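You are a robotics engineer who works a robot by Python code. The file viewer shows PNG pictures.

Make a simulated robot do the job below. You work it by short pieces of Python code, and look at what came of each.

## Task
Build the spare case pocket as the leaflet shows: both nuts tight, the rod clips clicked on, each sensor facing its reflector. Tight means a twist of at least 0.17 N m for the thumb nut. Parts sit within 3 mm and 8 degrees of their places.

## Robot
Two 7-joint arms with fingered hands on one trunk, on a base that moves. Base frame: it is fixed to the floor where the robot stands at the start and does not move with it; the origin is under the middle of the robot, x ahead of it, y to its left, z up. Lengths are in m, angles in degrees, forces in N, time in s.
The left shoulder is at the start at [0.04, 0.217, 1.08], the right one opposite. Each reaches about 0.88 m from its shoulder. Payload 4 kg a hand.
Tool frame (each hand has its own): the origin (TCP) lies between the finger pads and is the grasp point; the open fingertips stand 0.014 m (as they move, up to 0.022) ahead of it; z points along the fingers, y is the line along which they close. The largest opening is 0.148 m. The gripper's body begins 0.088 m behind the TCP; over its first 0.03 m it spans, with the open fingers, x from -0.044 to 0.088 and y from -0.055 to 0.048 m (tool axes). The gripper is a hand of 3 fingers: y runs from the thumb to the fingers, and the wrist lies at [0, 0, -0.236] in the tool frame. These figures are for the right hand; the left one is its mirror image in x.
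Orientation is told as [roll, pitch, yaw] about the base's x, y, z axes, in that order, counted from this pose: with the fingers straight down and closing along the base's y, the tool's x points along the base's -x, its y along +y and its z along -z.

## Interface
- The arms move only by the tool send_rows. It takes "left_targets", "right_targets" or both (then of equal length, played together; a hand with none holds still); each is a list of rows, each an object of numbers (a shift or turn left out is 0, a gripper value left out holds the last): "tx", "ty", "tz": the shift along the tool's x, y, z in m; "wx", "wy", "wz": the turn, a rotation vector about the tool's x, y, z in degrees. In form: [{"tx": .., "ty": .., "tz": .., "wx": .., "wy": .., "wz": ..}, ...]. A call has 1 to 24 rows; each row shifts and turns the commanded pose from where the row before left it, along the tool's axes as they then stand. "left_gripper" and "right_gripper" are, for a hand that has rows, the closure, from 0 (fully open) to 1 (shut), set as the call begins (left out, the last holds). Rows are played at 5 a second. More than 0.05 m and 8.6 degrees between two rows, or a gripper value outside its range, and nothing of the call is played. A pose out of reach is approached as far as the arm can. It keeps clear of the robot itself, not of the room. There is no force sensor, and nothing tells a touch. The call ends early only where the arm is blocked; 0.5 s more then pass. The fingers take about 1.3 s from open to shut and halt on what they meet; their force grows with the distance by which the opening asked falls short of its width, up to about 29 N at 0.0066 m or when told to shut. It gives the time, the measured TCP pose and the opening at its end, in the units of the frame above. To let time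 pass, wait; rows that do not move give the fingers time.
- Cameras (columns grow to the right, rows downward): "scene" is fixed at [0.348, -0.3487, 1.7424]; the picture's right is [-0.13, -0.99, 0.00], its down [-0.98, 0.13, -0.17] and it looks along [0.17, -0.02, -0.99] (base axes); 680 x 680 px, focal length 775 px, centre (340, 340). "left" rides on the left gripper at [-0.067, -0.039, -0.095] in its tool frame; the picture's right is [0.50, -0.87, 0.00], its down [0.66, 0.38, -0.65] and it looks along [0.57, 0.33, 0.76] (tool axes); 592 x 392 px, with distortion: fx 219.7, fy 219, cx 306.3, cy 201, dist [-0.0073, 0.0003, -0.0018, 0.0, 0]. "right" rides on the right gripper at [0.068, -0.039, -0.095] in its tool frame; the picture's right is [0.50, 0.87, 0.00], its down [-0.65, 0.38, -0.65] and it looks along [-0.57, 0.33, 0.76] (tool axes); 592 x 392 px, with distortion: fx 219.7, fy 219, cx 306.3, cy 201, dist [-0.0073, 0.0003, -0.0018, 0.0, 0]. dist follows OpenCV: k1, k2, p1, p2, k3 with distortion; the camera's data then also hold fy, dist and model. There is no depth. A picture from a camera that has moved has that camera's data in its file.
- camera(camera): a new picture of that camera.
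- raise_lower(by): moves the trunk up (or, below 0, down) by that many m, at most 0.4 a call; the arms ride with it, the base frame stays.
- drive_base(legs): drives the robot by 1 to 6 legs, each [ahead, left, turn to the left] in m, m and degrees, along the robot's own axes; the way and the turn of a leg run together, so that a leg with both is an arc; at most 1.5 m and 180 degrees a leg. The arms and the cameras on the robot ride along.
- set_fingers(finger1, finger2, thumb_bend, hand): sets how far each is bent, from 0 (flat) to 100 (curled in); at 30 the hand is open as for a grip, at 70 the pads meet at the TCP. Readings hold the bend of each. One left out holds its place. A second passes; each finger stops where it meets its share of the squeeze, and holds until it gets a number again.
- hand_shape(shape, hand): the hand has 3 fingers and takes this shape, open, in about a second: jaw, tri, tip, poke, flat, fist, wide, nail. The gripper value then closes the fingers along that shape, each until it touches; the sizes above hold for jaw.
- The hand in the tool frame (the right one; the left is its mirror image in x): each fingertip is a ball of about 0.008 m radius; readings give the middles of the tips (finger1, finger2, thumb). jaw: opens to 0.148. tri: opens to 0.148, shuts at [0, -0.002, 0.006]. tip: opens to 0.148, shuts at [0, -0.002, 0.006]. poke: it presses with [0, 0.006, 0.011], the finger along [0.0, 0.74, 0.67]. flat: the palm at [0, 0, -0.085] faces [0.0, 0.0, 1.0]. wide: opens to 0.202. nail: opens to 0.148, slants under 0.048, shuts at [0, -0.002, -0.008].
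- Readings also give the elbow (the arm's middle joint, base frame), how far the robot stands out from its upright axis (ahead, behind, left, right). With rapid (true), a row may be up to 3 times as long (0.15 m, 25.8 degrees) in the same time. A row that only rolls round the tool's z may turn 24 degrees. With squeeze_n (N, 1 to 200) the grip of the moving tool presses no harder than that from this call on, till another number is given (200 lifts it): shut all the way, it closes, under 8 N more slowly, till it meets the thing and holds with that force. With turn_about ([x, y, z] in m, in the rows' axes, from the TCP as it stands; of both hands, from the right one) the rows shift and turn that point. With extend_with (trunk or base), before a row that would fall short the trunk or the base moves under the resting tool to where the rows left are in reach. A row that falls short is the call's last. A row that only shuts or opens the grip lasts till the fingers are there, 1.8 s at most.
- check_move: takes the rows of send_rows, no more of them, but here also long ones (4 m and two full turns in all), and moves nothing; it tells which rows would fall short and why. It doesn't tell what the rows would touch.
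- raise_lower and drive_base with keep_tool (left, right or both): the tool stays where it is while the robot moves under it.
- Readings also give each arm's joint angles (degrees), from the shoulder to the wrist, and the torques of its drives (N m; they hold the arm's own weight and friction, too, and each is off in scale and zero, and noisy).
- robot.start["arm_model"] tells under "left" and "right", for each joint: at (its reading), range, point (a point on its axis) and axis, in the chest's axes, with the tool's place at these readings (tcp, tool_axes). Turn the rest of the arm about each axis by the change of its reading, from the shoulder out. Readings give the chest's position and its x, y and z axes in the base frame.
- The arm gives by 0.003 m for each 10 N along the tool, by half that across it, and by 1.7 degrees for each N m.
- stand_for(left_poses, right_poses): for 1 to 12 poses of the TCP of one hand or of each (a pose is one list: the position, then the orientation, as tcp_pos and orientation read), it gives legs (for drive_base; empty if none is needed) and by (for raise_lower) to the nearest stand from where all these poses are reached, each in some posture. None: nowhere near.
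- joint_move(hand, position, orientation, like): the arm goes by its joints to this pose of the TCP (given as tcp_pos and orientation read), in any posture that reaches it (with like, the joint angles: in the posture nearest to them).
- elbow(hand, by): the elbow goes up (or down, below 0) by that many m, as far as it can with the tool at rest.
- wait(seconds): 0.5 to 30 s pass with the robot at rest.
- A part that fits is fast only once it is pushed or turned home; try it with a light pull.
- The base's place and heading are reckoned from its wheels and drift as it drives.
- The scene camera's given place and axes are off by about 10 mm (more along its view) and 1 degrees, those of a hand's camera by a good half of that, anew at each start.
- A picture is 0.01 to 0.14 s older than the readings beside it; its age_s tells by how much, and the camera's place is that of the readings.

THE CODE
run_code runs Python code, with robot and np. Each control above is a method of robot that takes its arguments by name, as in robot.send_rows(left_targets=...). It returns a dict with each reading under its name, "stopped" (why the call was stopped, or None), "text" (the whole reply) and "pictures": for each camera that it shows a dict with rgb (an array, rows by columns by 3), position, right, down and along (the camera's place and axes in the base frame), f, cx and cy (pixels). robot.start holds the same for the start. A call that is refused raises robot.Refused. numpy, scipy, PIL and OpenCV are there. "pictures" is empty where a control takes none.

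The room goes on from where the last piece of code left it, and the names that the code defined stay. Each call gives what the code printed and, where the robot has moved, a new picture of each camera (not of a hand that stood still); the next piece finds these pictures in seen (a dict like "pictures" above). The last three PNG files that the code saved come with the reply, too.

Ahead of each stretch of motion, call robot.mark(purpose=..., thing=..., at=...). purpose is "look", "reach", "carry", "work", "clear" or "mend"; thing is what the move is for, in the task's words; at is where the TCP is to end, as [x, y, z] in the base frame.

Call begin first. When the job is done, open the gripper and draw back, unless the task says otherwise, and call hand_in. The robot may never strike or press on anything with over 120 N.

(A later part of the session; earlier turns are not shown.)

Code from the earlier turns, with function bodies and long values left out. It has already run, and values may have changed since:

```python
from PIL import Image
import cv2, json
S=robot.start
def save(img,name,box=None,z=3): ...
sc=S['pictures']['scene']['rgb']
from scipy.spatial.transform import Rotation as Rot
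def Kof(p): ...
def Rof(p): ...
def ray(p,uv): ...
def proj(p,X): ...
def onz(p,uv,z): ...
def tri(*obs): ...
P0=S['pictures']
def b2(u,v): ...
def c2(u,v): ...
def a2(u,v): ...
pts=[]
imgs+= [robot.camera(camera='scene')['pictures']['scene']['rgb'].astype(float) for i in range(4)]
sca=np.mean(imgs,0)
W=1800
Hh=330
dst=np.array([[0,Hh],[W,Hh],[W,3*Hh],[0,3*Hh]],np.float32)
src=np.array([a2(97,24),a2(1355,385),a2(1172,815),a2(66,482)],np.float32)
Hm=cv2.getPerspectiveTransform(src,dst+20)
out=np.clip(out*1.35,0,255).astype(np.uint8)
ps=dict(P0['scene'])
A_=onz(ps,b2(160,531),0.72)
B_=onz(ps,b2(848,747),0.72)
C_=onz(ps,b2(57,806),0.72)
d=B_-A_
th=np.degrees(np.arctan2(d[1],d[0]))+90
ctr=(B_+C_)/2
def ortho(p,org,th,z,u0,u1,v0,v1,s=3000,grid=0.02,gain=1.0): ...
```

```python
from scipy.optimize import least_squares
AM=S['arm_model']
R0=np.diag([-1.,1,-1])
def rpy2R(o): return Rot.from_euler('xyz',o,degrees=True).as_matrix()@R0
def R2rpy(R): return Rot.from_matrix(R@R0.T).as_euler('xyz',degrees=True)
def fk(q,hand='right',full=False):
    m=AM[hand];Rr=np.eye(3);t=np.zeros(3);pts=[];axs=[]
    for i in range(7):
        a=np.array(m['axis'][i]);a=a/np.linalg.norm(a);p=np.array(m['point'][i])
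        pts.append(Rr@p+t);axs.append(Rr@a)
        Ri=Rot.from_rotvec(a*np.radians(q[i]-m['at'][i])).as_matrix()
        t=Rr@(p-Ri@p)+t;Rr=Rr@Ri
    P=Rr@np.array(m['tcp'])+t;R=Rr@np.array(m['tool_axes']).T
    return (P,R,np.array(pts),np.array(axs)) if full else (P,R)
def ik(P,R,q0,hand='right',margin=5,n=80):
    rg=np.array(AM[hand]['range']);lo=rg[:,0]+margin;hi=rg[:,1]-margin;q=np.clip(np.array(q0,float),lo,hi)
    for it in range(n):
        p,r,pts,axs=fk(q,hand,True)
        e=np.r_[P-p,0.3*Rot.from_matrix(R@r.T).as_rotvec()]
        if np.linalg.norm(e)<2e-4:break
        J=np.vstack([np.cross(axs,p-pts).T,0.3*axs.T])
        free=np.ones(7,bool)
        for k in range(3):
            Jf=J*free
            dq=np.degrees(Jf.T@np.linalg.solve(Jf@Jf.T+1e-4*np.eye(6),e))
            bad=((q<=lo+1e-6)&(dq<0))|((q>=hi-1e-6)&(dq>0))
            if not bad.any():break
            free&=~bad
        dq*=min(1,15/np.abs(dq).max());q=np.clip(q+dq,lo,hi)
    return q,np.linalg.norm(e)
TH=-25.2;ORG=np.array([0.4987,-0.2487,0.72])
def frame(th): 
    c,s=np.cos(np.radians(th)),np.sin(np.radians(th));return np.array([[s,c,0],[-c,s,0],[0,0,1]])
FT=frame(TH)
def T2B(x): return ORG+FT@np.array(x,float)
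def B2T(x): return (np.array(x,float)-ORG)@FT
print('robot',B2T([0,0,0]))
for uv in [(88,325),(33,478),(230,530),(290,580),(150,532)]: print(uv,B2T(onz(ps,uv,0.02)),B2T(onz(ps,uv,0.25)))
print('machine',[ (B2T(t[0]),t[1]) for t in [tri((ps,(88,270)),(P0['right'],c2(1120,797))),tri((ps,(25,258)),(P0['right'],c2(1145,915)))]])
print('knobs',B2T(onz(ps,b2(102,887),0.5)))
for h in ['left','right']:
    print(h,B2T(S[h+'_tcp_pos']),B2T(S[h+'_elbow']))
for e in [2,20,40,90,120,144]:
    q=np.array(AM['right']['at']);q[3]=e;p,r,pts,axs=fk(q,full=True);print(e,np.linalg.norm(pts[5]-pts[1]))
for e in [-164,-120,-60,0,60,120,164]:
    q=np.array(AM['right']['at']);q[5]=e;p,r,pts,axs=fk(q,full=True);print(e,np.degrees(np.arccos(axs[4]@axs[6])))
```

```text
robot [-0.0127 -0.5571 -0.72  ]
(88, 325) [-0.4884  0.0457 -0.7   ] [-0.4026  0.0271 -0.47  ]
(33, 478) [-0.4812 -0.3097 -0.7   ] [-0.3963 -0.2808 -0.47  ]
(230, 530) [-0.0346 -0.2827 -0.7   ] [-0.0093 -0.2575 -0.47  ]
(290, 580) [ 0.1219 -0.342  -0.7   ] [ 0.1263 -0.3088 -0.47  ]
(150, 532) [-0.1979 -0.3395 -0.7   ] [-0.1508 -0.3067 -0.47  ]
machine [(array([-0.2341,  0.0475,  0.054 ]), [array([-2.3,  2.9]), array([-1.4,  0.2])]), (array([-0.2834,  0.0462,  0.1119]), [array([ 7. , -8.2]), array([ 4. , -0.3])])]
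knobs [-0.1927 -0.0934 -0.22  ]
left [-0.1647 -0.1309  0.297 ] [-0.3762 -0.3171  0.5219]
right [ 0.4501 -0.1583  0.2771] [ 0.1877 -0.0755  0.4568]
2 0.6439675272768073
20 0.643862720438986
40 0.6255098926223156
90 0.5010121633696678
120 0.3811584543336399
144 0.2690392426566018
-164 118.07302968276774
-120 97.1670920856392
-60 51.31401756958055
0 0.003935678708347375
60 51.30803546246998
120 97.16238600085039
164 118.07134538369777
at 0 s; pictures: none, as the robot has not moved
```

```python
def Rz(a): return Rot.from_euler('z',a,degrees=True).as_matrix()
def toolT(psi):
    # tool down; psi = heading of tool y in the table frame, counted from +v to the left
    y=Rz(psi)@np.array([0,1.,0]);z=np.array([0,0,-1.]);return np.array([np.cross(y,z),y,z]).T
def chestT(u0,v0,h,zc=1.078):
    Rc=Rz(90+h);return np.array([u0,v0,zc-0.72])+Rc@np.array([0.005,0,0]),Rc
keys=[('guide',(-0.05,0.285,0.03)),('refl',(0.27,0.285,0.05)),('clipL',(-0.155,0.13,0.0)),('red',(0.195,-0.05,0.01)),('yel',(0.265,-0.05,0.01)),('hR',(0.143,-0.048,0.03)),('hL',(-0.143,-0.048,0.03)),('nutR',(0.135,0.028,0.1)),('nutL',(-0.075,0.028,0.1))]
qs=np.array(S['right_joint angles'])
for (u0,v0,h,zc) in [(-0.08,-0.42,25,1.078),(-0.12,-0.42,25,1.078),(-0.12,-0.42,25,1.13),(-0.08,-0.42,40,1.078)]:
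    pc,Rc=chestT(u0,v0,h,zc);print(u0,v0,h,zc)
    for nm,p in keys:
        q=qs.copy();out=[]
        for psi in [90,0,-90,180]:
            q_,e=ik(Rc.T@(np.array(p)-pc),Rc.T@toolT(psi),q)
            out.append((psi,round(e,3),int(q_[3]),int(q_[6])))
            if psi==90:q1=q_
        print('  ',nm,[(a,float(b),c,d) for a,b,c,d in out],q1.round(0))
```

```text
-0.08 -0.42 25 1.078
   guide [(90, 0.0, 53, 38), (0, 0.0, 53, 128), (-90, 0.0, 53, -129), (180, 0.0, 53, -52)] [ 60.   2.  24.  53. 104. 141.  39.]
   refl [(90, 0.0, 51, 6), (0, 0.0, 51, 96), (-90, 0.0, 51, -164), (180, 0.0, 51, -82)] [ 58.  29.  39.  51. 103. 143.   7.]
   clipL [(90, 0.025, 83, 29), (0, 0.025, 83, 119), (-90, 0.025, 83, -150), (180, 0.025, 83, -60)] [ 40. -18.  17.  84.  83. 159.  30.]
   red [(90, 0.007, 139, -60), (0, 0.006, 139, 19), (-90, 0.006, 139, -41), (180, 0.006, 139, -141)] [ 60. -11.  92. 139.  64. 136. -61.]
   yel [(90, 0.0, 134, -70), (0, 0.0, 134, 7), (-90, 0.0, 134, -166), (180, 0.0, 134, -150)] [ 59.   2.  95. 134.  63. 138. -71.]
   hR [(90, 0.022, 139, -66), (0, 0.022, 139, 23), (-90, 0.081, 130, -167), (180, 0.022, 139, -129)] [ 53. -18.  77. 139.  42. 159. -67.]
   hL [(90, 0.238, 139, -79), (0, 0.238, 139, 10), (-90, 0.166, 116, -167), (180, 0.238, 139, -167)] [ 76. -18. 106. 139.  38. 159. -79.]
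   nutR [(90, 0.0, 132, -54), (0, 0.0, 132, 26), (-90, 0.016, 129, -167), (180, 0.0, 132, -113)] [ 68. -18.  71. 133.  39. 148. -55.]
   nutL [(90, 0.167, 100, -34), (0, 0.167, 100, 55), (-90, 0.087, 120, -163), (180, 0.167, 100, -124)] [ 74. -18.  75. 100.  32. 159. -34.]
-0.12 -0.42 25 1.078
   guide [(90, 0.0, 57, 31), (0, 0.0, 57, 121), (-90, 0.0, 57, -140), (180, 0.0, 57, -59)] [ 58.   4.  26.  57. 101. 146.  31.]
   refl [(90, 0.0, 43, 9), (0, 0.0, 43, 99), (-90, 0.0, 43, -163), (180, 0.0, 43, -80)] [ 60.  34.  42.  44. 106. 135.  10.]
   clipL [(90, 0.029, 88, 21), (0, 0.029, 88, 111), (-90, 0.039, 88, -167), (180, 0.029, 88, -68)] [ 39. -18.  23.  89.  78. 159.  21.]
   red [(90, 0.0, 137, -68), (0, 0.0, 137, 9), (-90, 0.006, 137, -167), (180, 0.0, 137, -148)] [ 59.  -4.  93. 137.  62. 140. -69.]
   yel [(90, 0.0, 129, -72), (0, 0.0, 129, 4), (-90, 0.0, 129, -166), (180, 0.0, 129, -151)] [ 60.   8.  97. 129.  64. 136. -72.]
   hR [(90, 0.014, 139, -56), (0, 0.014, 139, 24), (-90, 0.014, 139, -36), (180, 0.014, 139, -137)] [ 66. -12.  93. 139.  63. 128. -57.]
   hL [(90, 0.207, 139, -77), (0, 0.207, 139, 12), (-90, 0.171, 139, -167), (180, 0.207, 139, -167)] [ 74. -18. 100. 139.  37. 159. -78.]
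   nutR [(90, 0.0, 131, -58), (0, 0.0, 131, 20), (-90, 0.007, 129, -167), (180, 0.0, 131, -129)] [ 69. -11.  75. 131.  41. 146. -59.]
   nutL [(90, 0.137, 115, -50), (0, 0.137, 115, 40), (-90, 0.058, 125, -166), (180, 0.137, 115, -140)] [ 74. -18.  76. 116.  28. 159. -50.]
-0.12 -0.42 25 1.13
   guide [(90, 0.0, 52, 42), (0, 0.0, 52, 131), (-90, 0.0, 52, -136), (180, 0.0, 52, -51)] [ 55.   4.  29.  52. 111. 131.  42.]
   refl [(90, 0.0, 38, 18), (0, 0.0, 38, 108), (-90, 0.0, 38, -160), (180, 0.0, 38, -73)] [ 58.  33.  48.  38. 112. 121.  19.]
   clipL [(90, 0.0, 89, 25), (0, 0.0, 89, 115), (-90, 0.047, 78, -129), (180, 0.0, 89, -63)] [ 34. -17.  20.  89.  84. 157.  26.]
   red [(90, 0.0, 132, -60), (0, 0.0, 132, 21), (-90, 0.015, 135, -167), (180, 0.0, 132, -143)] [ 49.  -7.  94. 132.  72. 142. -60.]
   yel [(90, 0.0, 124, -64), (0, 0.0, 124, 16), (-90, 0.0, 124, -167), (180, 0.0, 124, -148)] [ 50.   5.  99. 125.  74. 138. -64.]
   hR [(90, 0.0, 138, -57), (0, 0.0, 138, 24), (-90, 0.031, 139, -167), (180, 0.0, 138, -138)] [ 50. -16.  88. 138.  67. 144. -58.]
   hL [(90, 0.211, 139, -79), (0, 0.211, 139, 10), (-90, 0.141, 113, -167), (180, 0.211, 139, -167)] [ 69. -18. 108. 139.  48. 159. -80.]
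   nutR [(90, 0.0, 129, -54), (0, 0.0, 129, 27), (-90, 0.035, 122, -167), (180, 0.0, 129, -127)] [ 60. -12.  77. 129.  50. 147. -55.]
   nutL [(90, 0.136, 103, -31), (0, 0.136, 103, 58), (-90, 0.059, 120, -167), (180, 0.136, 104, -121)] [ 60. -18.  67. 104.  44. 159. -31.]
-0.08 -0.42 40 1.078
   guide [(90, 0.0, 73, 10), (0, 0.0, 73, 100), (-90, 0.0, 73, -151), (180, 0.0, 73, -70)] [ 53.   8.  43.  73.  78. 158.  11.]
   refl [(90, 0.0, 63, -13), (0, 0.0, 63, 76), (-90, 0.0, 63, -166), (180, 0.0, 63, -94)] [ 46.  40.  59.  63.  88. 157. -14.]
   clipL [(90, 0.019, 98, 10), (0, 0.019, 98, 100), (-90, 0.0, 102, -136), (180, 0.019, 98, -79)] [ 43. -18.  43.  99.  65. 159.  10.]
   red [(90, 0.02, 139, -67), (0, 0.02, 139, 13), (-90, 0.02, 139, -144), (180, 0.02, 139, -152)] [ 67.  15. 111. 139.  72. 121. -68.]
   yel [(90, 0.0, 135, -79), (0, 0.0, 135, -5), (-90, 0.0, 135, -111), (180, 0.0, 135, -161)] [ 60.  25. 111. 135.  67. 130. -80.]
   hR [(90, 0.043, 139, -51), (0, 0.043, 139, 32), (-90, 0.043, 139, -167), (180, 0.043, 139, -137)] [ 79.   8. 111. 139.  74. 104. -52.]
   hL [(90, 0.161, 139, -60), (0, 0.161, 139, 29), (-90, 0.102, 139, -167), (180, 0.161, 139, -150)] [ 70. -18.  93. 139.  36. 159. -61.]
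   nutR [(90, 0.002, 139, -62), (0, 0.002, 139, 13), (-90, 0.002, 139, -167), (180, 0.002, 139, -134)] [ 72.   2.  83. 139.  42. 140. -63.]
   nutL [(90, 0.078, 131, -50), (0, 0.078, 131, 39), (-90, 0.007, 135, -162), (180, 0.078, 131, -140)] [ 71. -18.  73. 132.  26. 159. -50.]
at 0 s; pictures: none, as the robot has not moved
```

```python
import time
def rod(a,t):
    K=np.array([[0,-a[2],a[1]],[a[2],0,-a[0]],[-a[1],a[0],0]]);return np.eye(3)+np.sin(t)*K+(1-np.cos(t))*K@K
MM={h:(np.array(AM[h]['axis'])/np.linalg.norm(AM[h]['axis'],axis=1)[:,None],np.array(AM[h]['point']),np.array(AM[h]['at']),np.array(AM[h]['tcp']),np.array(AM[h]['tool_axes']).T) for h in AM}
def fk(q,hand='right',full=False):
    A,Pp,at,tcp,ta=MM[hand];Rr=np.eye(3);t=np.zeros(3);pts=[];axs=[]
    for i in range(7):
        a=A[i];p=Pp[i];pts.append(Rr@p+t);axs.append(Rr@a)
        Ri=rod(a,np.radians(q[i]-at[i]));t=Rr@(p-Ri@p)+t;Rr=Rr@Ri
    P=Rr@tcp+t;R=Rr@ta
    return (P,R,np.array(pts),np.array(axs)) if full else (P,R)
# sample arm postures: wrist position and forearm direction
rng=np.random.default_rng(0);rg=np.array(AM['right']['range'])
N=400000
Q=rng.uniform(rg[:4,0]+4,rg[:4,1]-4,(N,4))
A,Pp,at,tcp,ta=MM['right']
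Wp=np.tile(Pp[5],(N,1));Fd=np.tile(A[4],(N,1));El=np.tile(Pp[3],(N,1))
for i in [3,2,1,0]:
    r=Rot.from_rotvec(np.radians(Q[:,i]-at[i])[:,None]*A[i]);Wp=r.apply(Wp-Pp[i])+Pp[i];Fd=r.apply(Fd);El=r.apply(El-Pp[i])+Pp[i]
bend=np.degrees(np.arccos(-Fd[:,2]))
for zz in [-0.05,-0.12,-0.2,-0.28]:
    ok=(np.abs(Wp[:,2]-zz)<0.025)&(bend<114)&(El[:,2]>zz-0.1)
    print('wrist z',zz)
    for x in np.arange(0.68,0.1,-0.04):
        print('%.2f '%x+''.join('#' if (ok&(np.abs(Wp[:,0]-x)<.02)&(np.abs(Wp[:,1]-y)<.02)).any() else '.' for y in np.arange(0.24,-0.7,-0.04)))
    print('     '+''.join('0' if abs(y)<.001 else ' ' for y in np.arange(0.24,-0.7,-0.04)))
```

```text
wrist z -0.05
0.68 ........########........
0.64 .....##############.....
0.60 ...##################...
0.56 ...###################..
0.52 ..#####################.
0.48 ..######################
0.44 .#######################
0.40 .#######################
0.36 .#######################
0.32 .#######################
0.28 ..########....##########
0.24 ..######........########
0.20 ..#####..........#######
0.16 ...###............######
0.12 ....#.............######
           0                 
wrist z -0.12
0.68 ........#######.........
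0.64 .....##############.....
0.60 ....#################...
0.56 ...###################..
0.52 ..#####################.
0.48 ..######################
0.44 .#######################
0.40 .#######################
0.36 .#######################
0.32 .#######################
0.28 .#######################
0.24 ..#######......#########
0.20 .#######........########
0.16 ...####..........#######
0.12 ...###...........#######
           0                 
wrist z -0.2
0.68 ........................
0.64 .......##########.......
0.60 ....################....
0.56 ...##################...
0.52 ...####################.
0.48 ..######################
0.44 ..######################
0.40 .#######################
0.36 .#######################
0.32 .#######################
0.28 .#######################
0.24 .#######################
0.20 ..########..############
0.16 .########......#########
0.12 ..######.......#########
           0                 
wrist z -0.28
0.68 ........................
0.64 ..........####..........
0.60 ......############......
0.56 ....################....
0.52 ....#################...
0.48 ...####################.
0.44 ..######################
0.40 ..######################
0.36 .#######################
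0.32 .#######################
0.28 ..######################
0.24 .#######################
0.20 .#######################
0.16 .#######################
0.12 .#######################
           0
at 0 s; pictures: none, as the robot has not moved
```

```python
from scipy.spatial import cKDTree
N=3000000
Q=rng.uniform(rg[:4,0],rg[:4,1],(N,4));Q[:,2]=rng.uniform(0,147,N);Q[:,0]=rng.uniform(0,170,N)
Wp=np.tile(Pp[5],(N,1));Fd=np.tile(A[4],(N,1));El=np.tile(Pp[3],(N,1))
for i in [3,2,1,0]:
    r=Rot.from_rotvec(np.radians(Q[:,i]-at[i])[:,None]*A[i]);Wp=r.apply(Wp-Pp[i])+Pp[i];Fd=r.apply(Fd);El=r.apply(El-Pp[i])+Pp[i]
bend=np.degrees(np.arccos(-Fd[:,2]))
mg=np.minimum(np.minimum(Q-rg[:4,0],rg[:4,1]-Q).min(1),(118-bend)*1.5);mg=np.minimum(mg,Q[:,3]-15)
k=(Wp[:,0]>0.1)&(Wp[:,2]<0.1)&(Wp[:,2]>-0.4)&(mg>0)&(El[:,2]>Wp[:,2]-0.1)
Wk,Qk,mk,Ek=Wp[k],Q[k],mg[k],El[k];tree=cKDTree(Wk)
def best(p):
    i=tree.query_ball_point(p,0.015)
    if not i:return -1,None
    j=i[np.argmax(mk[i])];return mk[j],j
res=[]
for u0 in [-0.3,-0.25,-0.2,-0.15,-0.1,-0.05]:
  for v0 in [-0.41,-0.44,-0.47]:
    for h in [0,10,25,35,45,55]:
      for zc in [1.078,1.13,1.18]:
        pc,Rc=chestT(u0,v0,h,zc)
        m=[best(Rc.T@(np.array(p)+[0,0,0.236]-pc))[0] for nm,p in keys]
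        res.append((min(m),u0,v0,h,zc,np.round(m)))
res.sort(key=lambda r:-r[0])
for r in res[:14]:print(r)
for r in [r for r in res if r[3]==25 and r[4]==1.078][:6]:print(r)
for st in [res[0][1:5],(-0.1,-0.44,25,1.078)]:
  pc,Rc=chestT(*st)
  for nm,p in keys:
    m,j=best(Rc.T@(np.array(p)+[0,0,0.236]-pc));print(nm,round(m),Qk[j].round(0) if j is not None else None,(Rc@Ek[j]+pc).round(2) if j is not None else None)
```

```text
(-1, -0.3, -0.41, 0, 1.078, array([-1., -1., -1., 26., 35., 21., -1., 19., -1.]))
(-1, -0.3, -0.41, 0, 1.13, array([-1., -1.,  5., 29., 34., 20., -1., 17., -1.]))
(-1, -0.3, -0.41, 0, 1.18, array([-1., -1.,  8., 29., 38., 20., -1., 18., -1.]))
(-1, -0.3, -0.41, 10, 1.078, array([25., -1., -1., 36., 44., 27., -1., 29.,  3.]))
(-1, -0.3, -0.41, 10, 1.13, array([27., -1.,  5., 32., 43., 28., -1., 31.,  4.]))
(-1, -0.3, -0.41, 10, 1.18, array([16., -1., 14., 32., 41., 27., -1., 28.,  3.]))
(-1, -0.3, -0.41, 25, 1.078, array([31., -1., 10., 33., -1., 23., -1., 32., 13.]))
(-1, -0.3, -0.41, 25, 1.13, array([33., -1.,  9., 36., -1., 28.,  3., 33., 13.]))
(-1, -0.3, -0.41, 25, 1.18, array([34., -1., 10., 34., -1., 32.,  5., 35., 16.]))
(-1, -0.3, -0.41, 35, 1.078, array([39., -1., 19., -1., -1., -1., -1., 32.,  8.]))
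(-1, -0.3, -0.41, 35, 1.13, array([39., -1., 17., -1., -1., -1., -1., 32., 10.]))
(-1, -0.3, -0.41, 35, 1.18, array([41., -1., 22., -1., -1., -1.,  5., 35., 13.]))
(-1, -0.3, -0.41, 45, 1.078, array([48., -1., 26., -1., -1., -1., -1., -1.,  5.]))
(-1, -0.3, -0.41, 45, 1.13, array([46., -1., 27., -1., -1., -1., -1., -1.,  7.]))
(-1, -0.3, -0.41, 25, 1.078, array([31., -1., 10., 33., -1., 23., -1., 32., 13.]))
(-1, -0.3, -0.44, 25, 1.078, array([33., -1., 12., 37., 43., 28.,  5., 36., 18.]))
(-1, -0.3, -0.47, 25, 1.078, array([24., -1., 14., 40., 44., 32.,  7., 42., 19.]))
(-1, -0.25, -0.41, 25, 1.078, array([26., -1.,  6., 25., 36., 15., -1., 25., 10.]))
(-1, -0.25, -0.44, 25, 1.078, array([32., -1.,  5., 29., 41., 21., -1., 30., 11.]))
(-1, -0.25, -0.47, 25, 1.078, array([24., -1., 11., 34., 43., 26.,  1., 35., 14.]))
guide -1 None None
refl -1 None None
clipL -1 None None
red 26 [ 97.   4. 121. 104.] [-0.03 -0.01  0.39]
yel 35 [ 88.  12. 111.  92.] [ 0.02 -0.02  0.34]
hR 21 [107.  -2. 125. 116.] [-0.07 -0.01  0.45]
hL -1 None None
nutR 19 [110.  -4. 123. 101.] [-0.09 -0.02  0.47]
nutL -1 None None
guide 25 [66.  2. 40. 40.] [-0.04  0.01  0.24]
refl 28 [70. 26. 64. 43.] [0.12 0.04 0.27]
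clipL -1 None None
red 11 [ 73.  -4. 102. 133.] [-0.07  0.    0.25]
yel 18 [101.  20. 124. 126.] [0.07 0.05 0.41]
hR 7 [110.   3. 135. 137.] [-0.03  0.02  0.47]
hL -1 None None
nutR 16 [113.  -6. 120. 128.] [-0.08 -0.01  0.49]
nutL -1 None None
at 0 s; pictures: none, as the robot has not moved
```

```python
Q=rng.uniform(rg[:4,0],rg[:4,1],(N,4));Q[:,2]=rng.uniform(-147,0,N);Q[:,0]=rng.uniform(-20,170,N)
Wp=np.tile(Pp[5],(N,1));Fd=np.tile(A[4],(N,1));El=np.tile(Pp[3],(N,1))
for i in [3,2,1,0]:
    r=Rot.from_rotvec(np.radians(Q[:,i]-at[i])[:,None]*A[i]);Wp=r.apply(Wp-Pp[i])+Pp[i];Fd=r.apply(Fd);El=r.apply(El-Pp[i])+Pp[i]
bend=np.degrees(np.arccos(-Fd[:,2]))
mg=np.minimum(np.minimum(Q-rg[:4,0],rg[:4,1]-Q).min(1),(118-bend)*1.5);mg=np.minimum(mg,Q[:,3]-15)
k=(Wp[:,0]>0.1)&(Wp[:,2]<0.1)&(Wp[:,2]>-0.4)&(mg>0)&(El[:,2]>Wp[:,2]-0.1)
Wk,Qk,mk,Ek=Wp[k],Q[k],mg[k],El[k];tree=cKDTree(Wk)
res=[]
for u0 in [-0.2,-0.15,-0.1,-0.05,0,0.05]:
  for v0 in [-0.41,-0.44,-0.47]:
    for h in [0,10,25,35,45,55]:
      for zc in [1.078,1.13,1.18]:
        pc,Rc=chestT(u0,v0,h,zc)
        m=[best(Rc.T@(np.array(p)+[0,0,0.236]-pc))[0] for nm,p in keys]
        res.append((min(m),u0,v0,h,zc,np.round(m)))
res.sort(key=lambda r:-r[0])
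for r in res[:14]:print(r)
for r in [r for r in res if r[3]==25 and r[4]==1.078][:8]:print(r)
for st in [res[0][1:5],(-0.1,-0.44,25,1.078)]:
  pc,Rc=chestT(*st)
  for nm,p in keys:
    m,j=best(Rc.T@(np.array(p)+[0,0,0.236]-pc));print(nm,round(m),Qk[j].round(0) if j is not None else None,(Rc@Ek[j]+pc).round(2) if j is not None else None)
```

```text
(np.float64(16.21796672315338), -0.05, -0.47, 35, 1.18, array([18., 20., 60., 21., 26., 16., 33., 23., 32.]))
(np.float64(15.121104385904914), -0.15, -0.41, 25, 1.18, array([42., 20., 59., 21., 31., 15., 19., 20., 20.]))
(np.float64(14.58870564247346), -0.1, -0.44, 25, 1.18, array([23., 15., 54., 22., 28., 17., 30., 24., 30.]))
(np.float64(13.347102065228565), -0.1, -0.41, 10, 1.13, array([13., 14., 37., 18., 23., 14., 31., 24., 33.]))
(np.float64(13.002070288759882), -0.1, -0.44, 35, 1.18, array([41., 28., 59., 19., 27., 13., 22., 19., 22.]))
(np.float64(12.690532365966341), -0.05, -0.44, 25, 1.18, array([13., 25., 44., 19., 23., 16., 37., 23., 35.]))
(np.float64(12.658778125788928), -0.1, -0.47, 35, 1.13, array([34., 17., 61., 18., 25., 13., 22., 22., 25.]))
(np.float64(12.019740865325588), -0.1, -0.41, 25, 1.18, array([39., 32., 55., 18., 24., 12., 26., 18., 23.]))
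(np.float64(11.625241951225036), 0.05, -0.47, 45, 1.18, array([19., 42., 50., 14., 17., 12., 42., 19., 35.]))
(np.float64(11.602174022412669), 0, -0.47, 45, 1.18, array([31., 38., 63., 16., 20., 12., 34., 18., 30.]))
(np.float64(11.52868746063615), 0.05, -0.44, 35, 1.18, array([12., 45., 43., 13., 14., 12., 45., 18., 40.]))
(np.float64(11.237156041717157), -0.1, -0.44, 25, 1.13, array([31., 23., 53., 16., 22., 11., 25., 21., 26.]))
(np.float64(11.005544776543132), -0.05, -0.44, 35, 1.18, array([36., 37., 59., 16., 22., 11., 27., 17., 27.]))
(np.float64(10.591791668225994), 0, -0.44, 35, 1.18, array([26., 43., 53., 14., 17., 11., 37., 17., 32.]))
(np.float64(9.567516281056442), -0.15, -0.44, 25, 1.078, array([40., 16., 54., 16., 25., 10., 15., 22., 21.]))
(np.float64(6.829919121333802), -0.1, -0.44, 25, 1.078, array([36., 30., 55., 11., 18.,  7., 21., 19., 25.]))
(np.float64(5.594940888534467), 0, -0.44, 25, 1.078, array([20., 41., 43.,  7.,  9.,  6., 36., 18., 37.]))
(np.float64(5.112972465276954), -0.05, -0.44, 25, 1.078, array([30., 36., 51.,  8., 13.,  5., 29., 18., 29.]))
(np.float64(5.040334280484302), -0.2, -0.41, 25, 1.078, array([54., 22., 42., 18., 28., 10.,  5., 20., 13.]))
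(np.float64(4.7220502650463345), -0.15, -0.41, 25, 1.078, array([50., 34., 47., 11., 20.,  5., 10., 16., 15.]))
(np.float64(3.457454430057293), -0.05, -0.47, 25, 1.078, array([ 3., 17., 47., 14., 18., 11., 33., 24., 36.]))
(np.float64(1.231999084380277), -0.1, -0.41, 25, 1.078, array([46., 44., 50.,  6., 13.,  1., 16., 13., 18.]))
guide 18 [ 57.  25. -18.  33.] [0.05 0.01 0.3 ]
refl 20 [  71.   63. -105.   35.] [0.25 0.01 0.39]
clipL 60 [ 62.  37. -81.  75.] [0.1  0.02 0.32]
red 21 [  55.   89. -109.  123.] [ 0.39 -0.08  0.43]
yel 26 [ 32.  96. -92. 118.] [ 0.4  -0.11  0.47]
hR 16 [  68.   85. -114.  128.] [ 0.37 -0.06  0.43]
hL 33 [  75.   37. -109.  111.] [0.1  0.04 0.37]
nutR 23 [ 26.  84. -49. 121.] [ 0.37 -0.07  0.42]
nutL 32 [ 70.  53. -88. 112.] [0.2  0.03 0.38]
guide 36 [ 82.  34. -93.  51.] [0.11 0.05 0.31]
refl 30 [ 65.  59. -52.  45.] [ 0.27 -0.01  0.29]
clipL 55 [ 76.  33. -90.  83.] [0.1  0.04 0.28]
red 11 [ 68.  97. -97. 133.] [ 0.42 -0.17  0.36]
yel 18 [ -7. 114. -48. 126.] [ 0.37 -0.14  0.49]
hR 7 [ 43.  89. -66. 137.] [ 0.39 -0.13  0.34]
hL 21 [ 70.  36. -85. 123.] [0.12 0.04 0.26]
nutR 19 [ 37.  81. -37. 125.] [ 0.37 -0.1   0.32]
nutL 25 [ 81.  49. -83. 119.] [0.2  0.03 0.32]
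at 0 s; pictures: none, as the robot has not moved
```

```python
pl=P0['left'];im=pl['rgb'].copy()
for (u,v),col in [((-0.48,0.045),(255,0,0)),((-0.48,-0.31),(255,255,0))]:
    for z in np.arange(0,1.3,0.1):
        X=T2B([u,v,z-0.72]);Xc=Rof(pl)@(X-pl['position'])
        if Xc[2]>0.05:
            q=proj(pl,X);cv2.circle(im,tuple(int(x) for x in q),2,col,-1);cv2.putText(im,'%.1f'%z,tuple(int(x) for x in q),0,0.3,col,1)
save(im,'a.png',None,2.5)
for uv in [(240,95),(205,195),(195,230),(0,130),(120,215)]: print(uv,B2T(onz(pl,uv,0.02)),B2T(onz(pl,uv,0.8)))
```

```text
(240, 95) [-0.4898 -0.3184 -0.7   ] [-0.2529 -0.1288  0.08  ]
(205, 195) [-0.8831 -0.8867 -0.7   ] [-0.3651 -0.2908  0.08  ]
(195, 230) [-1.0882 -1.2077 -0.7   ] [-0.4235 -0.3823  0.08  ]
(0, 130) [-1.7833 -0.3756 -0.7   ] [-0.6217 -0.1452  0.08  ]
(120, 215) [-1.5492 -1.0135 -0.7   ] [-0.5549 -0.327   0.08  ]
at 0 s; pictures: a.png
```

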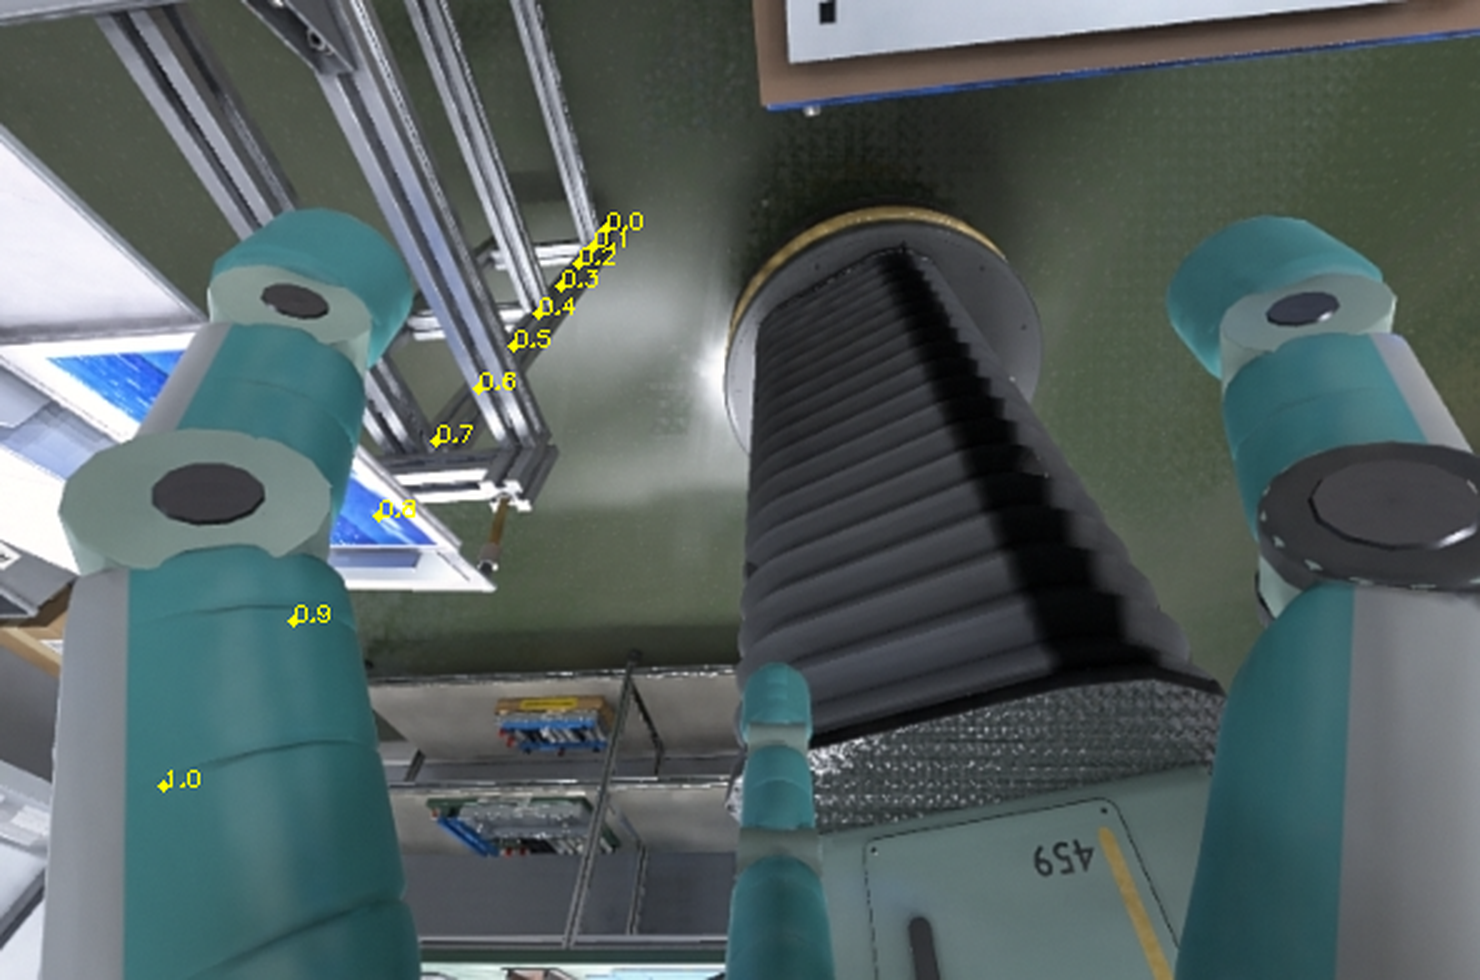

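```python
from scipy.spatial.transform import Slerp
LAST=dict(S);CMD={}
def meas(h='right',r=None):
    r=r or LAST;return np.array(r[h+'_tcp_pos'],float),rpy2R(r[h+'_orientation'])
def upd(r,sync=False):
    global LAST
    LAST=r
    if r.get('stopped'):print('STOPPED:',r['stopped'])
    if sync:
        for h in ['left','right']:CMD[h]=meas(h)
    return r
upd(S,True)
def rows_from(poses,h='right',start=None):
    P,R=start or CMD[h];rows=[]
    for p,r in poses:
        t=R.T@(p-P);w=np.degrees(Rot.from_matrix(R.T@r).as_rotvec())
        rows.append(dict(tx=float(t[0]),ty=float(t[1]),tz=float(t[2]),wx=float(w[0]),wy=float(w[1]),wz=float(w[2])));P,R=p,r
    return rows
def seg(a,b,step=0.04,ang=8.0,n=None):
    w=Rot.from_matrix(a[1].T@b[1]).as_rotvec()
    n=n or max(1,int(np.ceil(max(np.linalg.norm(b[0]-a[0])/step,np.degrees(np.linalg.norm(w))/ang)-1e-9)))
    return [(a[0]+(b[0]-a[0])*k/n,a[1]@Rot.from_rotvec(w*k/n).as_matrix()) for k in range(1,n+1)]
def play(poses,h='right',grip=None,**kw):
    for i in range(0,len(poses),24):
        ch=poses[i:i+24];a={h+'_targets':rows_from(ch,h)}
        if grip is not None:a[h+'_gripper']=float(grip)
        r=upd(robot.send_rows(**a,**kw));CMD[h]=ch[-1]
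        if r.get('stopped'):
            print(r['text']);CMD[h]=meas(h);break
    return r
def chk(poses,h='right'):
    return robot.check_move(**{h+'_targets':rows_from(poses,h)})['text']
def chest(r=None):
    r=r or LAST;return np.array(r['chest position']),np.array(r['chest axes']).T
robot.mark(purpose='look',thing='leaflet',at=[0.43,-0.40,0.97])
upd(robot.raise_lower(by=0.07),True)
P,R=CMD['left']
play(seg((P,R),(np.array([0.37,0.13,P[2]]),R)),'left')
# right arm: elbow-out posture
Pt=T2B([0.17,0.0,0.25])-np.array([0.14,0.01,0]);Rt=rpy2R([0,0,-55])
pc,Rc=chest()
qq,e=ik(Rc.T@(Pt-pc),Rc.T@Rt,[60,80,-85,115,100,-110,0]);print(Pt,qq,e)
for q0 in ([60,80,-85,115,-100,110,0],[60,80,-85,115,100,110,0],[60,80,-85,115,-100,-110,0],[60,80,-85,115,0,110,0],[60,80,-85,115,0,-110,0]):
    print(ik(Rc.T@(Pt-pc),Rc.T@Rt,q0))
print(LAST['text'])
```

```text
[ 0.2863 -0.4125  0.97  ] [  82.1939   89.8498  -69.4537  133.1024  141.6074 -123.2535   51.7673] 4.504685176532965e-06
(array([  70.7735,   89.8356,  -58.005 ,  133.126 , -124.039 ,  123.3233,  146.1474]), np.float64(2.4919971331781197e-06))
(array([ 76.6815,  -8.3014,  63.9309, 133.1072,  14.1293, 158.3234, -47.4266]), np.float64(5.642849792660378e-07))
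(array([  57.9123,   77.8403,  -13.1998,  139.    , -159.    , -159.    ,  110.3205]), np.float64(0.1422093663690721))
(array([ -9.6352, 142.    , -22.1348, 133.1377, -69.2392,  41.5599, 154.5858]), np.float64(0.00018049933440184913))
(array([ 105.2035,   89.857 ,  -92.5096,  133.1004,  141.5486, -123.1411,   51.6913]), np.float64(2.0463207281404545e-05))
time: 3.8
left_tcp_pos: [0.3687, 0.1297, 1.0885]
left_orientation: [0.2, 0.1, 0.1]
left_width: 0.1476
left_shape: jaw
left_bend: [30.0, 30.0, 30.0]
left_fingertips: [[-0.0711, 0.0409, 0.0067], [0.0703, 0.0415, 0.007], [0.0001, -0.0821, 0.0059]]
left_joint angles: [120.5, 35.7, -92.5, 120.5, -96.9, 110.7, -41.4]
left_joint torques: [16.07, -4.89, 1.89, -1.01, 0.35, -0.02, 0.11]
left_elbow: [0.3119, 0.404, 1.3093]
right_tcp_pos: [0.1634, -0.5876, 1.0664]
right_orientation: [0.1, 0.2, 0.0]
right_width: 0.1479
right_shape: jaw
right_bend: [30.0, 30.0, 30.0]
right_fingertips: [[0.0714, 0.0408, 0.0058], [-0.0708, 0.0408, 0.0065], [0.0001, -0.0823, 0.0067]]
right_joint angles: [105.4, 23.8, 66.9, 111.1, 27.2, 124.4, -92.9]
right_joint torques: [10.03, -3.47, -6.58, -1.97, -0.07, -0.02, 0.11]
right_elbow: [0.3484, -0.3875, 1.2474]
left joints allow a turn about the tool's z of: [130.0, -240.0]
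trunk travel left (down, up): [-0.32, 0.186]
robot x, y, heading: [-0.0011, 0.0006, 0.1]
stands out: [0.464, 0.276, 0.467, 0.68]
chest position: [0.0031, -0.0013, 1.1486]
chest axes: [[1.0, 0.0, -0.0038], [0.0, 1.0, 0.0011], [0.0038, -0.0011, 1.0]]
at 4 s; pictures: scene, right, left
```

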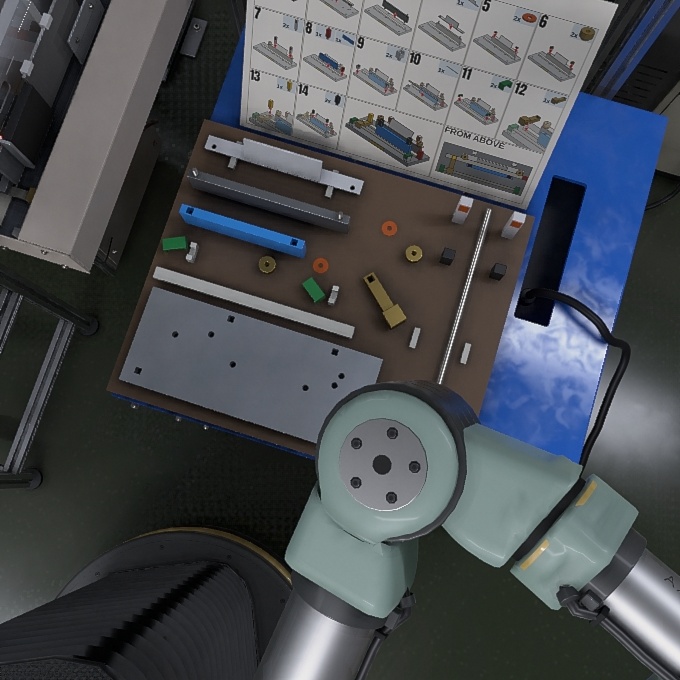

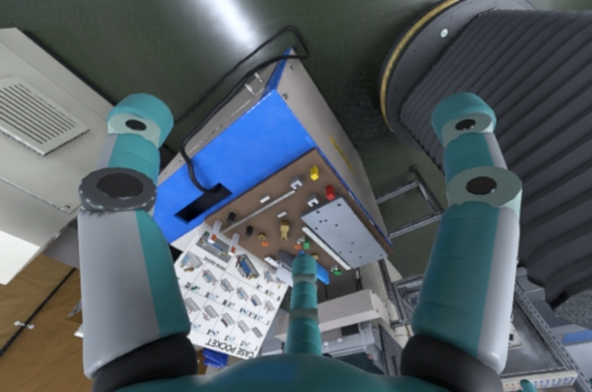

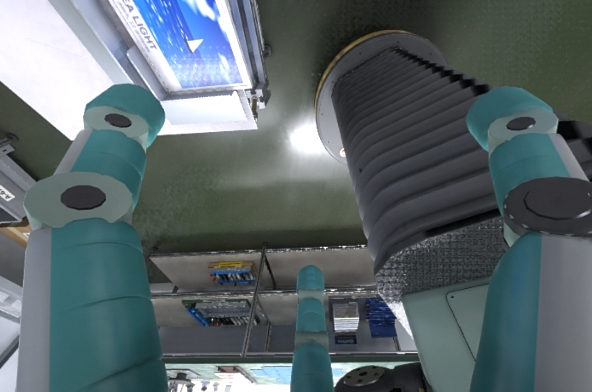

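```python
def ik_opt(P,R,q0,hand='right',iters=25):
    q,e=ik(P,R,q0,hand,margin=1);rgs=np.array(AM[hand]['range']);mid=rgs.mean(1);half=(rgs[:,1]-rgs[:,0])/2
    for it in range(iters):
        p,r,pts,axs=fk(q,hand,True);J=np.vstack([np.cross(axs,p-pts).T,axs.T]);nv=np.linalg.svd(J)[2][-1]
        g=((q-mid)/half)**5/half;g[3]=0;g[6]=0
        st=np.clip(-(g@nv)*3000,-5,5)
        q2,e2=ik(P,R,q+nv*st,hand,margin=1)
        if e2<1e-3 or e2<e:q,e=q2,e2
    return q,e
pc_,Rc_=chestT(-0.09,-0.44,25,1.148)
rg7=AM['right']['range'];AM['right']['range']=rg7[:6]+[[-400,400]]
for q0 in ([70,70,-80,110,-110,120,100],[70,70,-80,110,140,-120,0]):
    print()
    for nm,p in keys+[('dowel',(0.23,0.107,-0.02)),('strip',(0,0.013,0.01))]:
        q,e=ik_opt(Rc_.T@(np.array(p)-pc_),Rc_.T@toolT(0),q0);print(nm,q.round(0),round(e,4))
AM['right']['range']=rg7
print(R2rpy(FT@toolT(0)),R2rpy(FT@toolT(60)))
```

```text
guide [  76.   26.  -97.   32. -111.   86.  187.] 0.0
refl [  73.   51.  -91.   25. -107.   89.  151.] 0.0002
clipL [  76.   29. -103.   78. -122.   81.  234.] 0.0001
red [  30.   89.  -74.  130. -140.   68.  236.] 0.0001
yel [  27.   98.  -77.  123. -130.   53.  229.] 0.0002
hR [  40.   83.  -76.  134. -144.   82.  238.] 0.0
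hL [  78.   32. -109.  119. -137.   87.  271.] 0.0001
nutR [  60.   82.  -77.  126. -132.   95.  221.] 0.0001
nutL [  85.   47. -102.  118. -129.   93.  250.] 0.0
dowel [  47.   77.  -79.   93. -121.   70.  203.] 0.0
strip [  67.   57.  -99.  119. -140.   86.  247.] 0.0001

guide [ 68.  24. -64.  32.  96. -99.  61.] 0.0002
refl [ 64.  50. -54.  25.  99. -98.  26.] 0.0001
clipL [ 64.  29. -81.  78.  99. -98. 103.] 0.0001
red [ 32.  89. -76. 129.  77. -68.  93.] 0.0
yel [ 29.  98. -79. 123.  78. -53.  76.] 0.0002
hR [ 39.  83. -76. 134.  83. -82. 105.] 0.0001
hL [  67.   34.  -94.  119.   97. -103.  144.] 0.0
nutR [ 59.  82. -76. 125. 105. -95.  98.] 0.0
nutL [  77.   48.  -91.  118.  109. -102.  128.] 0.0
dowel [ 41.  77. -72.  93.  98. -73.  62.] 0.0001
strip [ 55.  57. -83. 119.  92. -96. 118.] 0.0001
[   0.     0.  -115.2] [  0.    0.  -55.2]
at 4 s; pictures: none, as the robot has not moved
```

```python
qq,e=ik_opt(Rc.T@(Pt-pc),Rc.T@Rt,[60,85,-70,133,120,-110,50]);print(qq,e)
try:
    r=upd(robot.joint_move(hand='right',position=[float(x) for x in Pt],orientation=[0,0,-55],like=[float(x) for x in qq]),True)
    print(r['text'])
except robot.Refused as ex:print('refused',ex)
```

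```text
[  70.4599   89.8379  -57.692   133.106   141.6399 -123.3168   51.8104] 1.857442620677817e-05
refused it found no way there; nothing moved
at 4 s; pictures: scene
```

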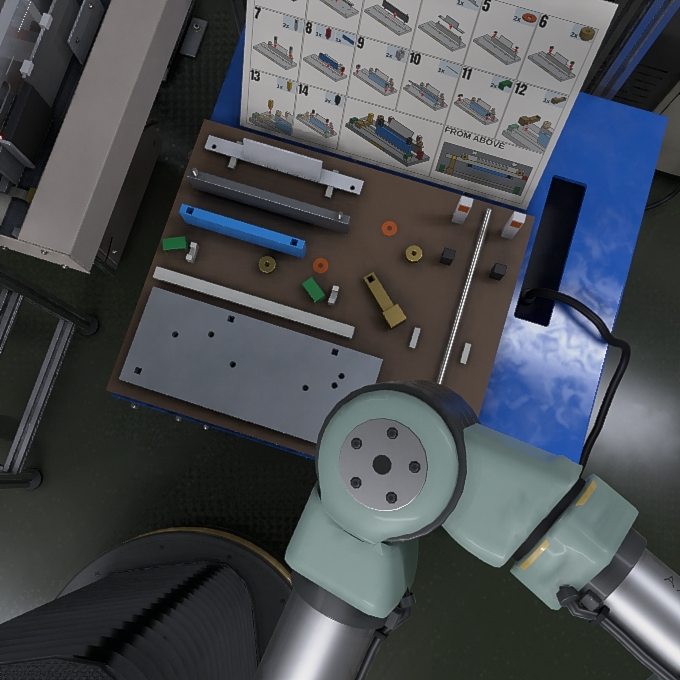

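```python
qn=np.array(LAST['right_joint angles'])
def lin(qa,qb):
    Ps=np.array([Rc@fk(qa+(qb-qa)*t)[0]+pc for t in np.linspace(0,1,30)])
    d=Ps[-1]-Ps[0];t=np.clip((Ps-Ps[0])@d/(d@d),0,1);dev=np.linalg.norm(Ps-Ps[0]-t[:,None]*d,axis=1).max()
    return dev,min(Ps[0,2],Ps[-1,2])-Ps[:,2].min(),Ps
def tiltT(psi,tilt,az=0):
    # tip the fingers by tilt toward the table direction az (0 = +v, 90 = -u)
    return Rot.from_rotvec(np.radians(tilt)*(Rz(az)@np.array([1.,0,0]))).as_matrix()@toolT(psi)
out=[]
for tl in [30,40,50,60]:
  for az in [0,20]:
   for tp in [(0.05,0.25,0.25),(0.1,0.25,0.25),(0.05,0.28,0.22)]:
    Pt=T2B(tp)-np.array([0.14,0.01,0]);Rt=FT@tiltT(60+az,tl,az)
    for q3 in [-70,-40,-10]:
        q,e=ik(Rc.T@(Pt-pc),Rc.T@Rt,[50,50,q3,90,90,-60,20])
        if e<1e-3:
            dv,sk,Ps=lin(qn,q);out.append((round(dv,3),round(sk,3),tl,az,tp,q.round(0)))
out.sort(key=lambda r:r[0])
for o in out[:25]:print(o)
save(seen['right']['rgb'] if 'right' in seen else robot.camera(camera='right')['pictures']['right']['rgb'],'a.png',(165,225,305,365),9)
```

```text
(np.float64(0.493), np.float64(0.0), 60, 20, (0.1, 0.25, 0.25), array([ 11.,  70.,  -7., 121.,  54., -67.,   3.]))
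(np.float64(0.514), np.float64(0.0), 60, 20, (0.05, 0.28, 0.22), array([ 24.,  58., -18., 114.,  49., -71.,   1.]))
(np.float64(0.521), np.float64(0.0), 60, 20, (0.05, 0.25, 0.25), array([ 25.,  63., -19., 122.,  53., -77.,   8.]))
(np.float64(0.531), np.float64(0.0), 50, 20, (0.1, 0.25, 0.25), array([ 27.,  71., -18., 117.,  70., -78.,   2.]))
(np.float64(0.548), np.float64(0.0), 50, 20, (0.05, 0.28, 0.22), array([ 35.,  60., -26., 110.,  64., -82.,   2.]))
(np.float64(0.55), np.float64(0.0), 60, 0, (0.1, 0.25, 0.25), array([ 31.,  65., -29., 125.,  49., -98.,  37.]))
(np.float64(0.553), np.float64(0.0), 50, 20, (0.05, 0.25, 0.25), array([ 37.,  64., -27., 118.,  69., -88.,   9.]))
(np.float64(0.553), np.float64(0.0), 60, 20, (0.1, 0.25, 0.25), array([ 33.,  82., -40., 121.,  46., -56.,  17.]))
(np.float64(0.562), np.float64(0.0), 60, 0, (0.05, 0.28, 0.22), array([ 36.,  54., -34., 116.,  43., -99.,  34.]))
(np.float64(0.562), np.float64(0.0), 60, 20, (0.05, 0.28, 0.22), array([ 38.,  69., -43., 114.,  44., -62.,  14.]))
(np.float64(0.565), np.float64(0.0), 40, 20, (0.1, 0.25, 0.25), array([ 41.,  70., -27., 111.,  85., -92.,   2.]))
(np.float64(0.567), np.float64(0.0), 60, 0, (0.05, 0.25, 0.25), array([  39.,   57.,  -36.,  124.,   50., -109.,   41.]))
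(np.float64(0.567), np.float64(0.0), 60, 20, (0.05, 0.25, 0.25), array([ 41.,  73., -44., 122.,  47., -68.,  20.]))
(np.float64(0.574), np.float64(0.0), 50, 0, (0.1, 0.25, 0.25), array([  42.,   66.,  -34.,  121.,   66., -104.,   36.]))
(np.float64(0.576), np.float64(0.0), 50, 20, (0.1, 0.25, 0.25), array([ 45.,  79., -44., 117.,  67., -68.,   7.]))
(np.float64(0.58), np.float64(0.0), 40, 20, (0.05, 0.28, 0.22), array([ 46.,  60., -34., 105.,  78., -93.,   3.]))
(np.float64(0.583), np.float64(0.0), 40, 20, (0.05, 0.25, 0.25), array([ 49.,  63., -34., 112.,  83., -99.,  10.]))
(np.float64(0.586), np.float64(0.0), 50, 0, (0.05, 0.28, 0.22), array([  45.,   56.,  -39.,  112.,   59., -105.,   35.]))
(np.float64(0.587), np.float64(0.0), 50, 20, (0.05, 0.28, 0.22), array([ 48.,  68., -47., 110.,  62., -72.,   8.]))
(np.float64(0.589), np.float64(0.0), 50, 0, (0.05, 0.25, 0.25), array([  49.,   58.,  -40.,  120.,   67., -113.,   42.]))
(np.float64(0.59), np.float64(0.0), 50, 20, (0.05, 0.25, 0.25), array([ 51.,  71., -47., 118.,  66., -78.,  14.]))
(np.float64(0.59), np.float64(0.0), 60, 0, (0.1, 0.25, 0.25), array([ 46.,  72., -51., 125.,  48., -94.,  45.]))
(np.float64(0.592), np.float64(0.0), 60, 20, (0.1, 0.25, 0.25), array([ 54.,  84., -64., 121.,  43., -53.,  21.]))
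(np.float64(0.595), np.float64(0.0), 30, 20, (0.1, 0.25, 0.25), array([  53.,   66.,  -35.,  104.,   98., -105.,    4.]))
(np.float64(0.595), np.float64(0.0), 40, 0, (0.1, 0.25, 0.25), array([  51.,   65.,  -39.,  114.,   81., -110.,   35.]))
at 4 s; pictures: a.png
```

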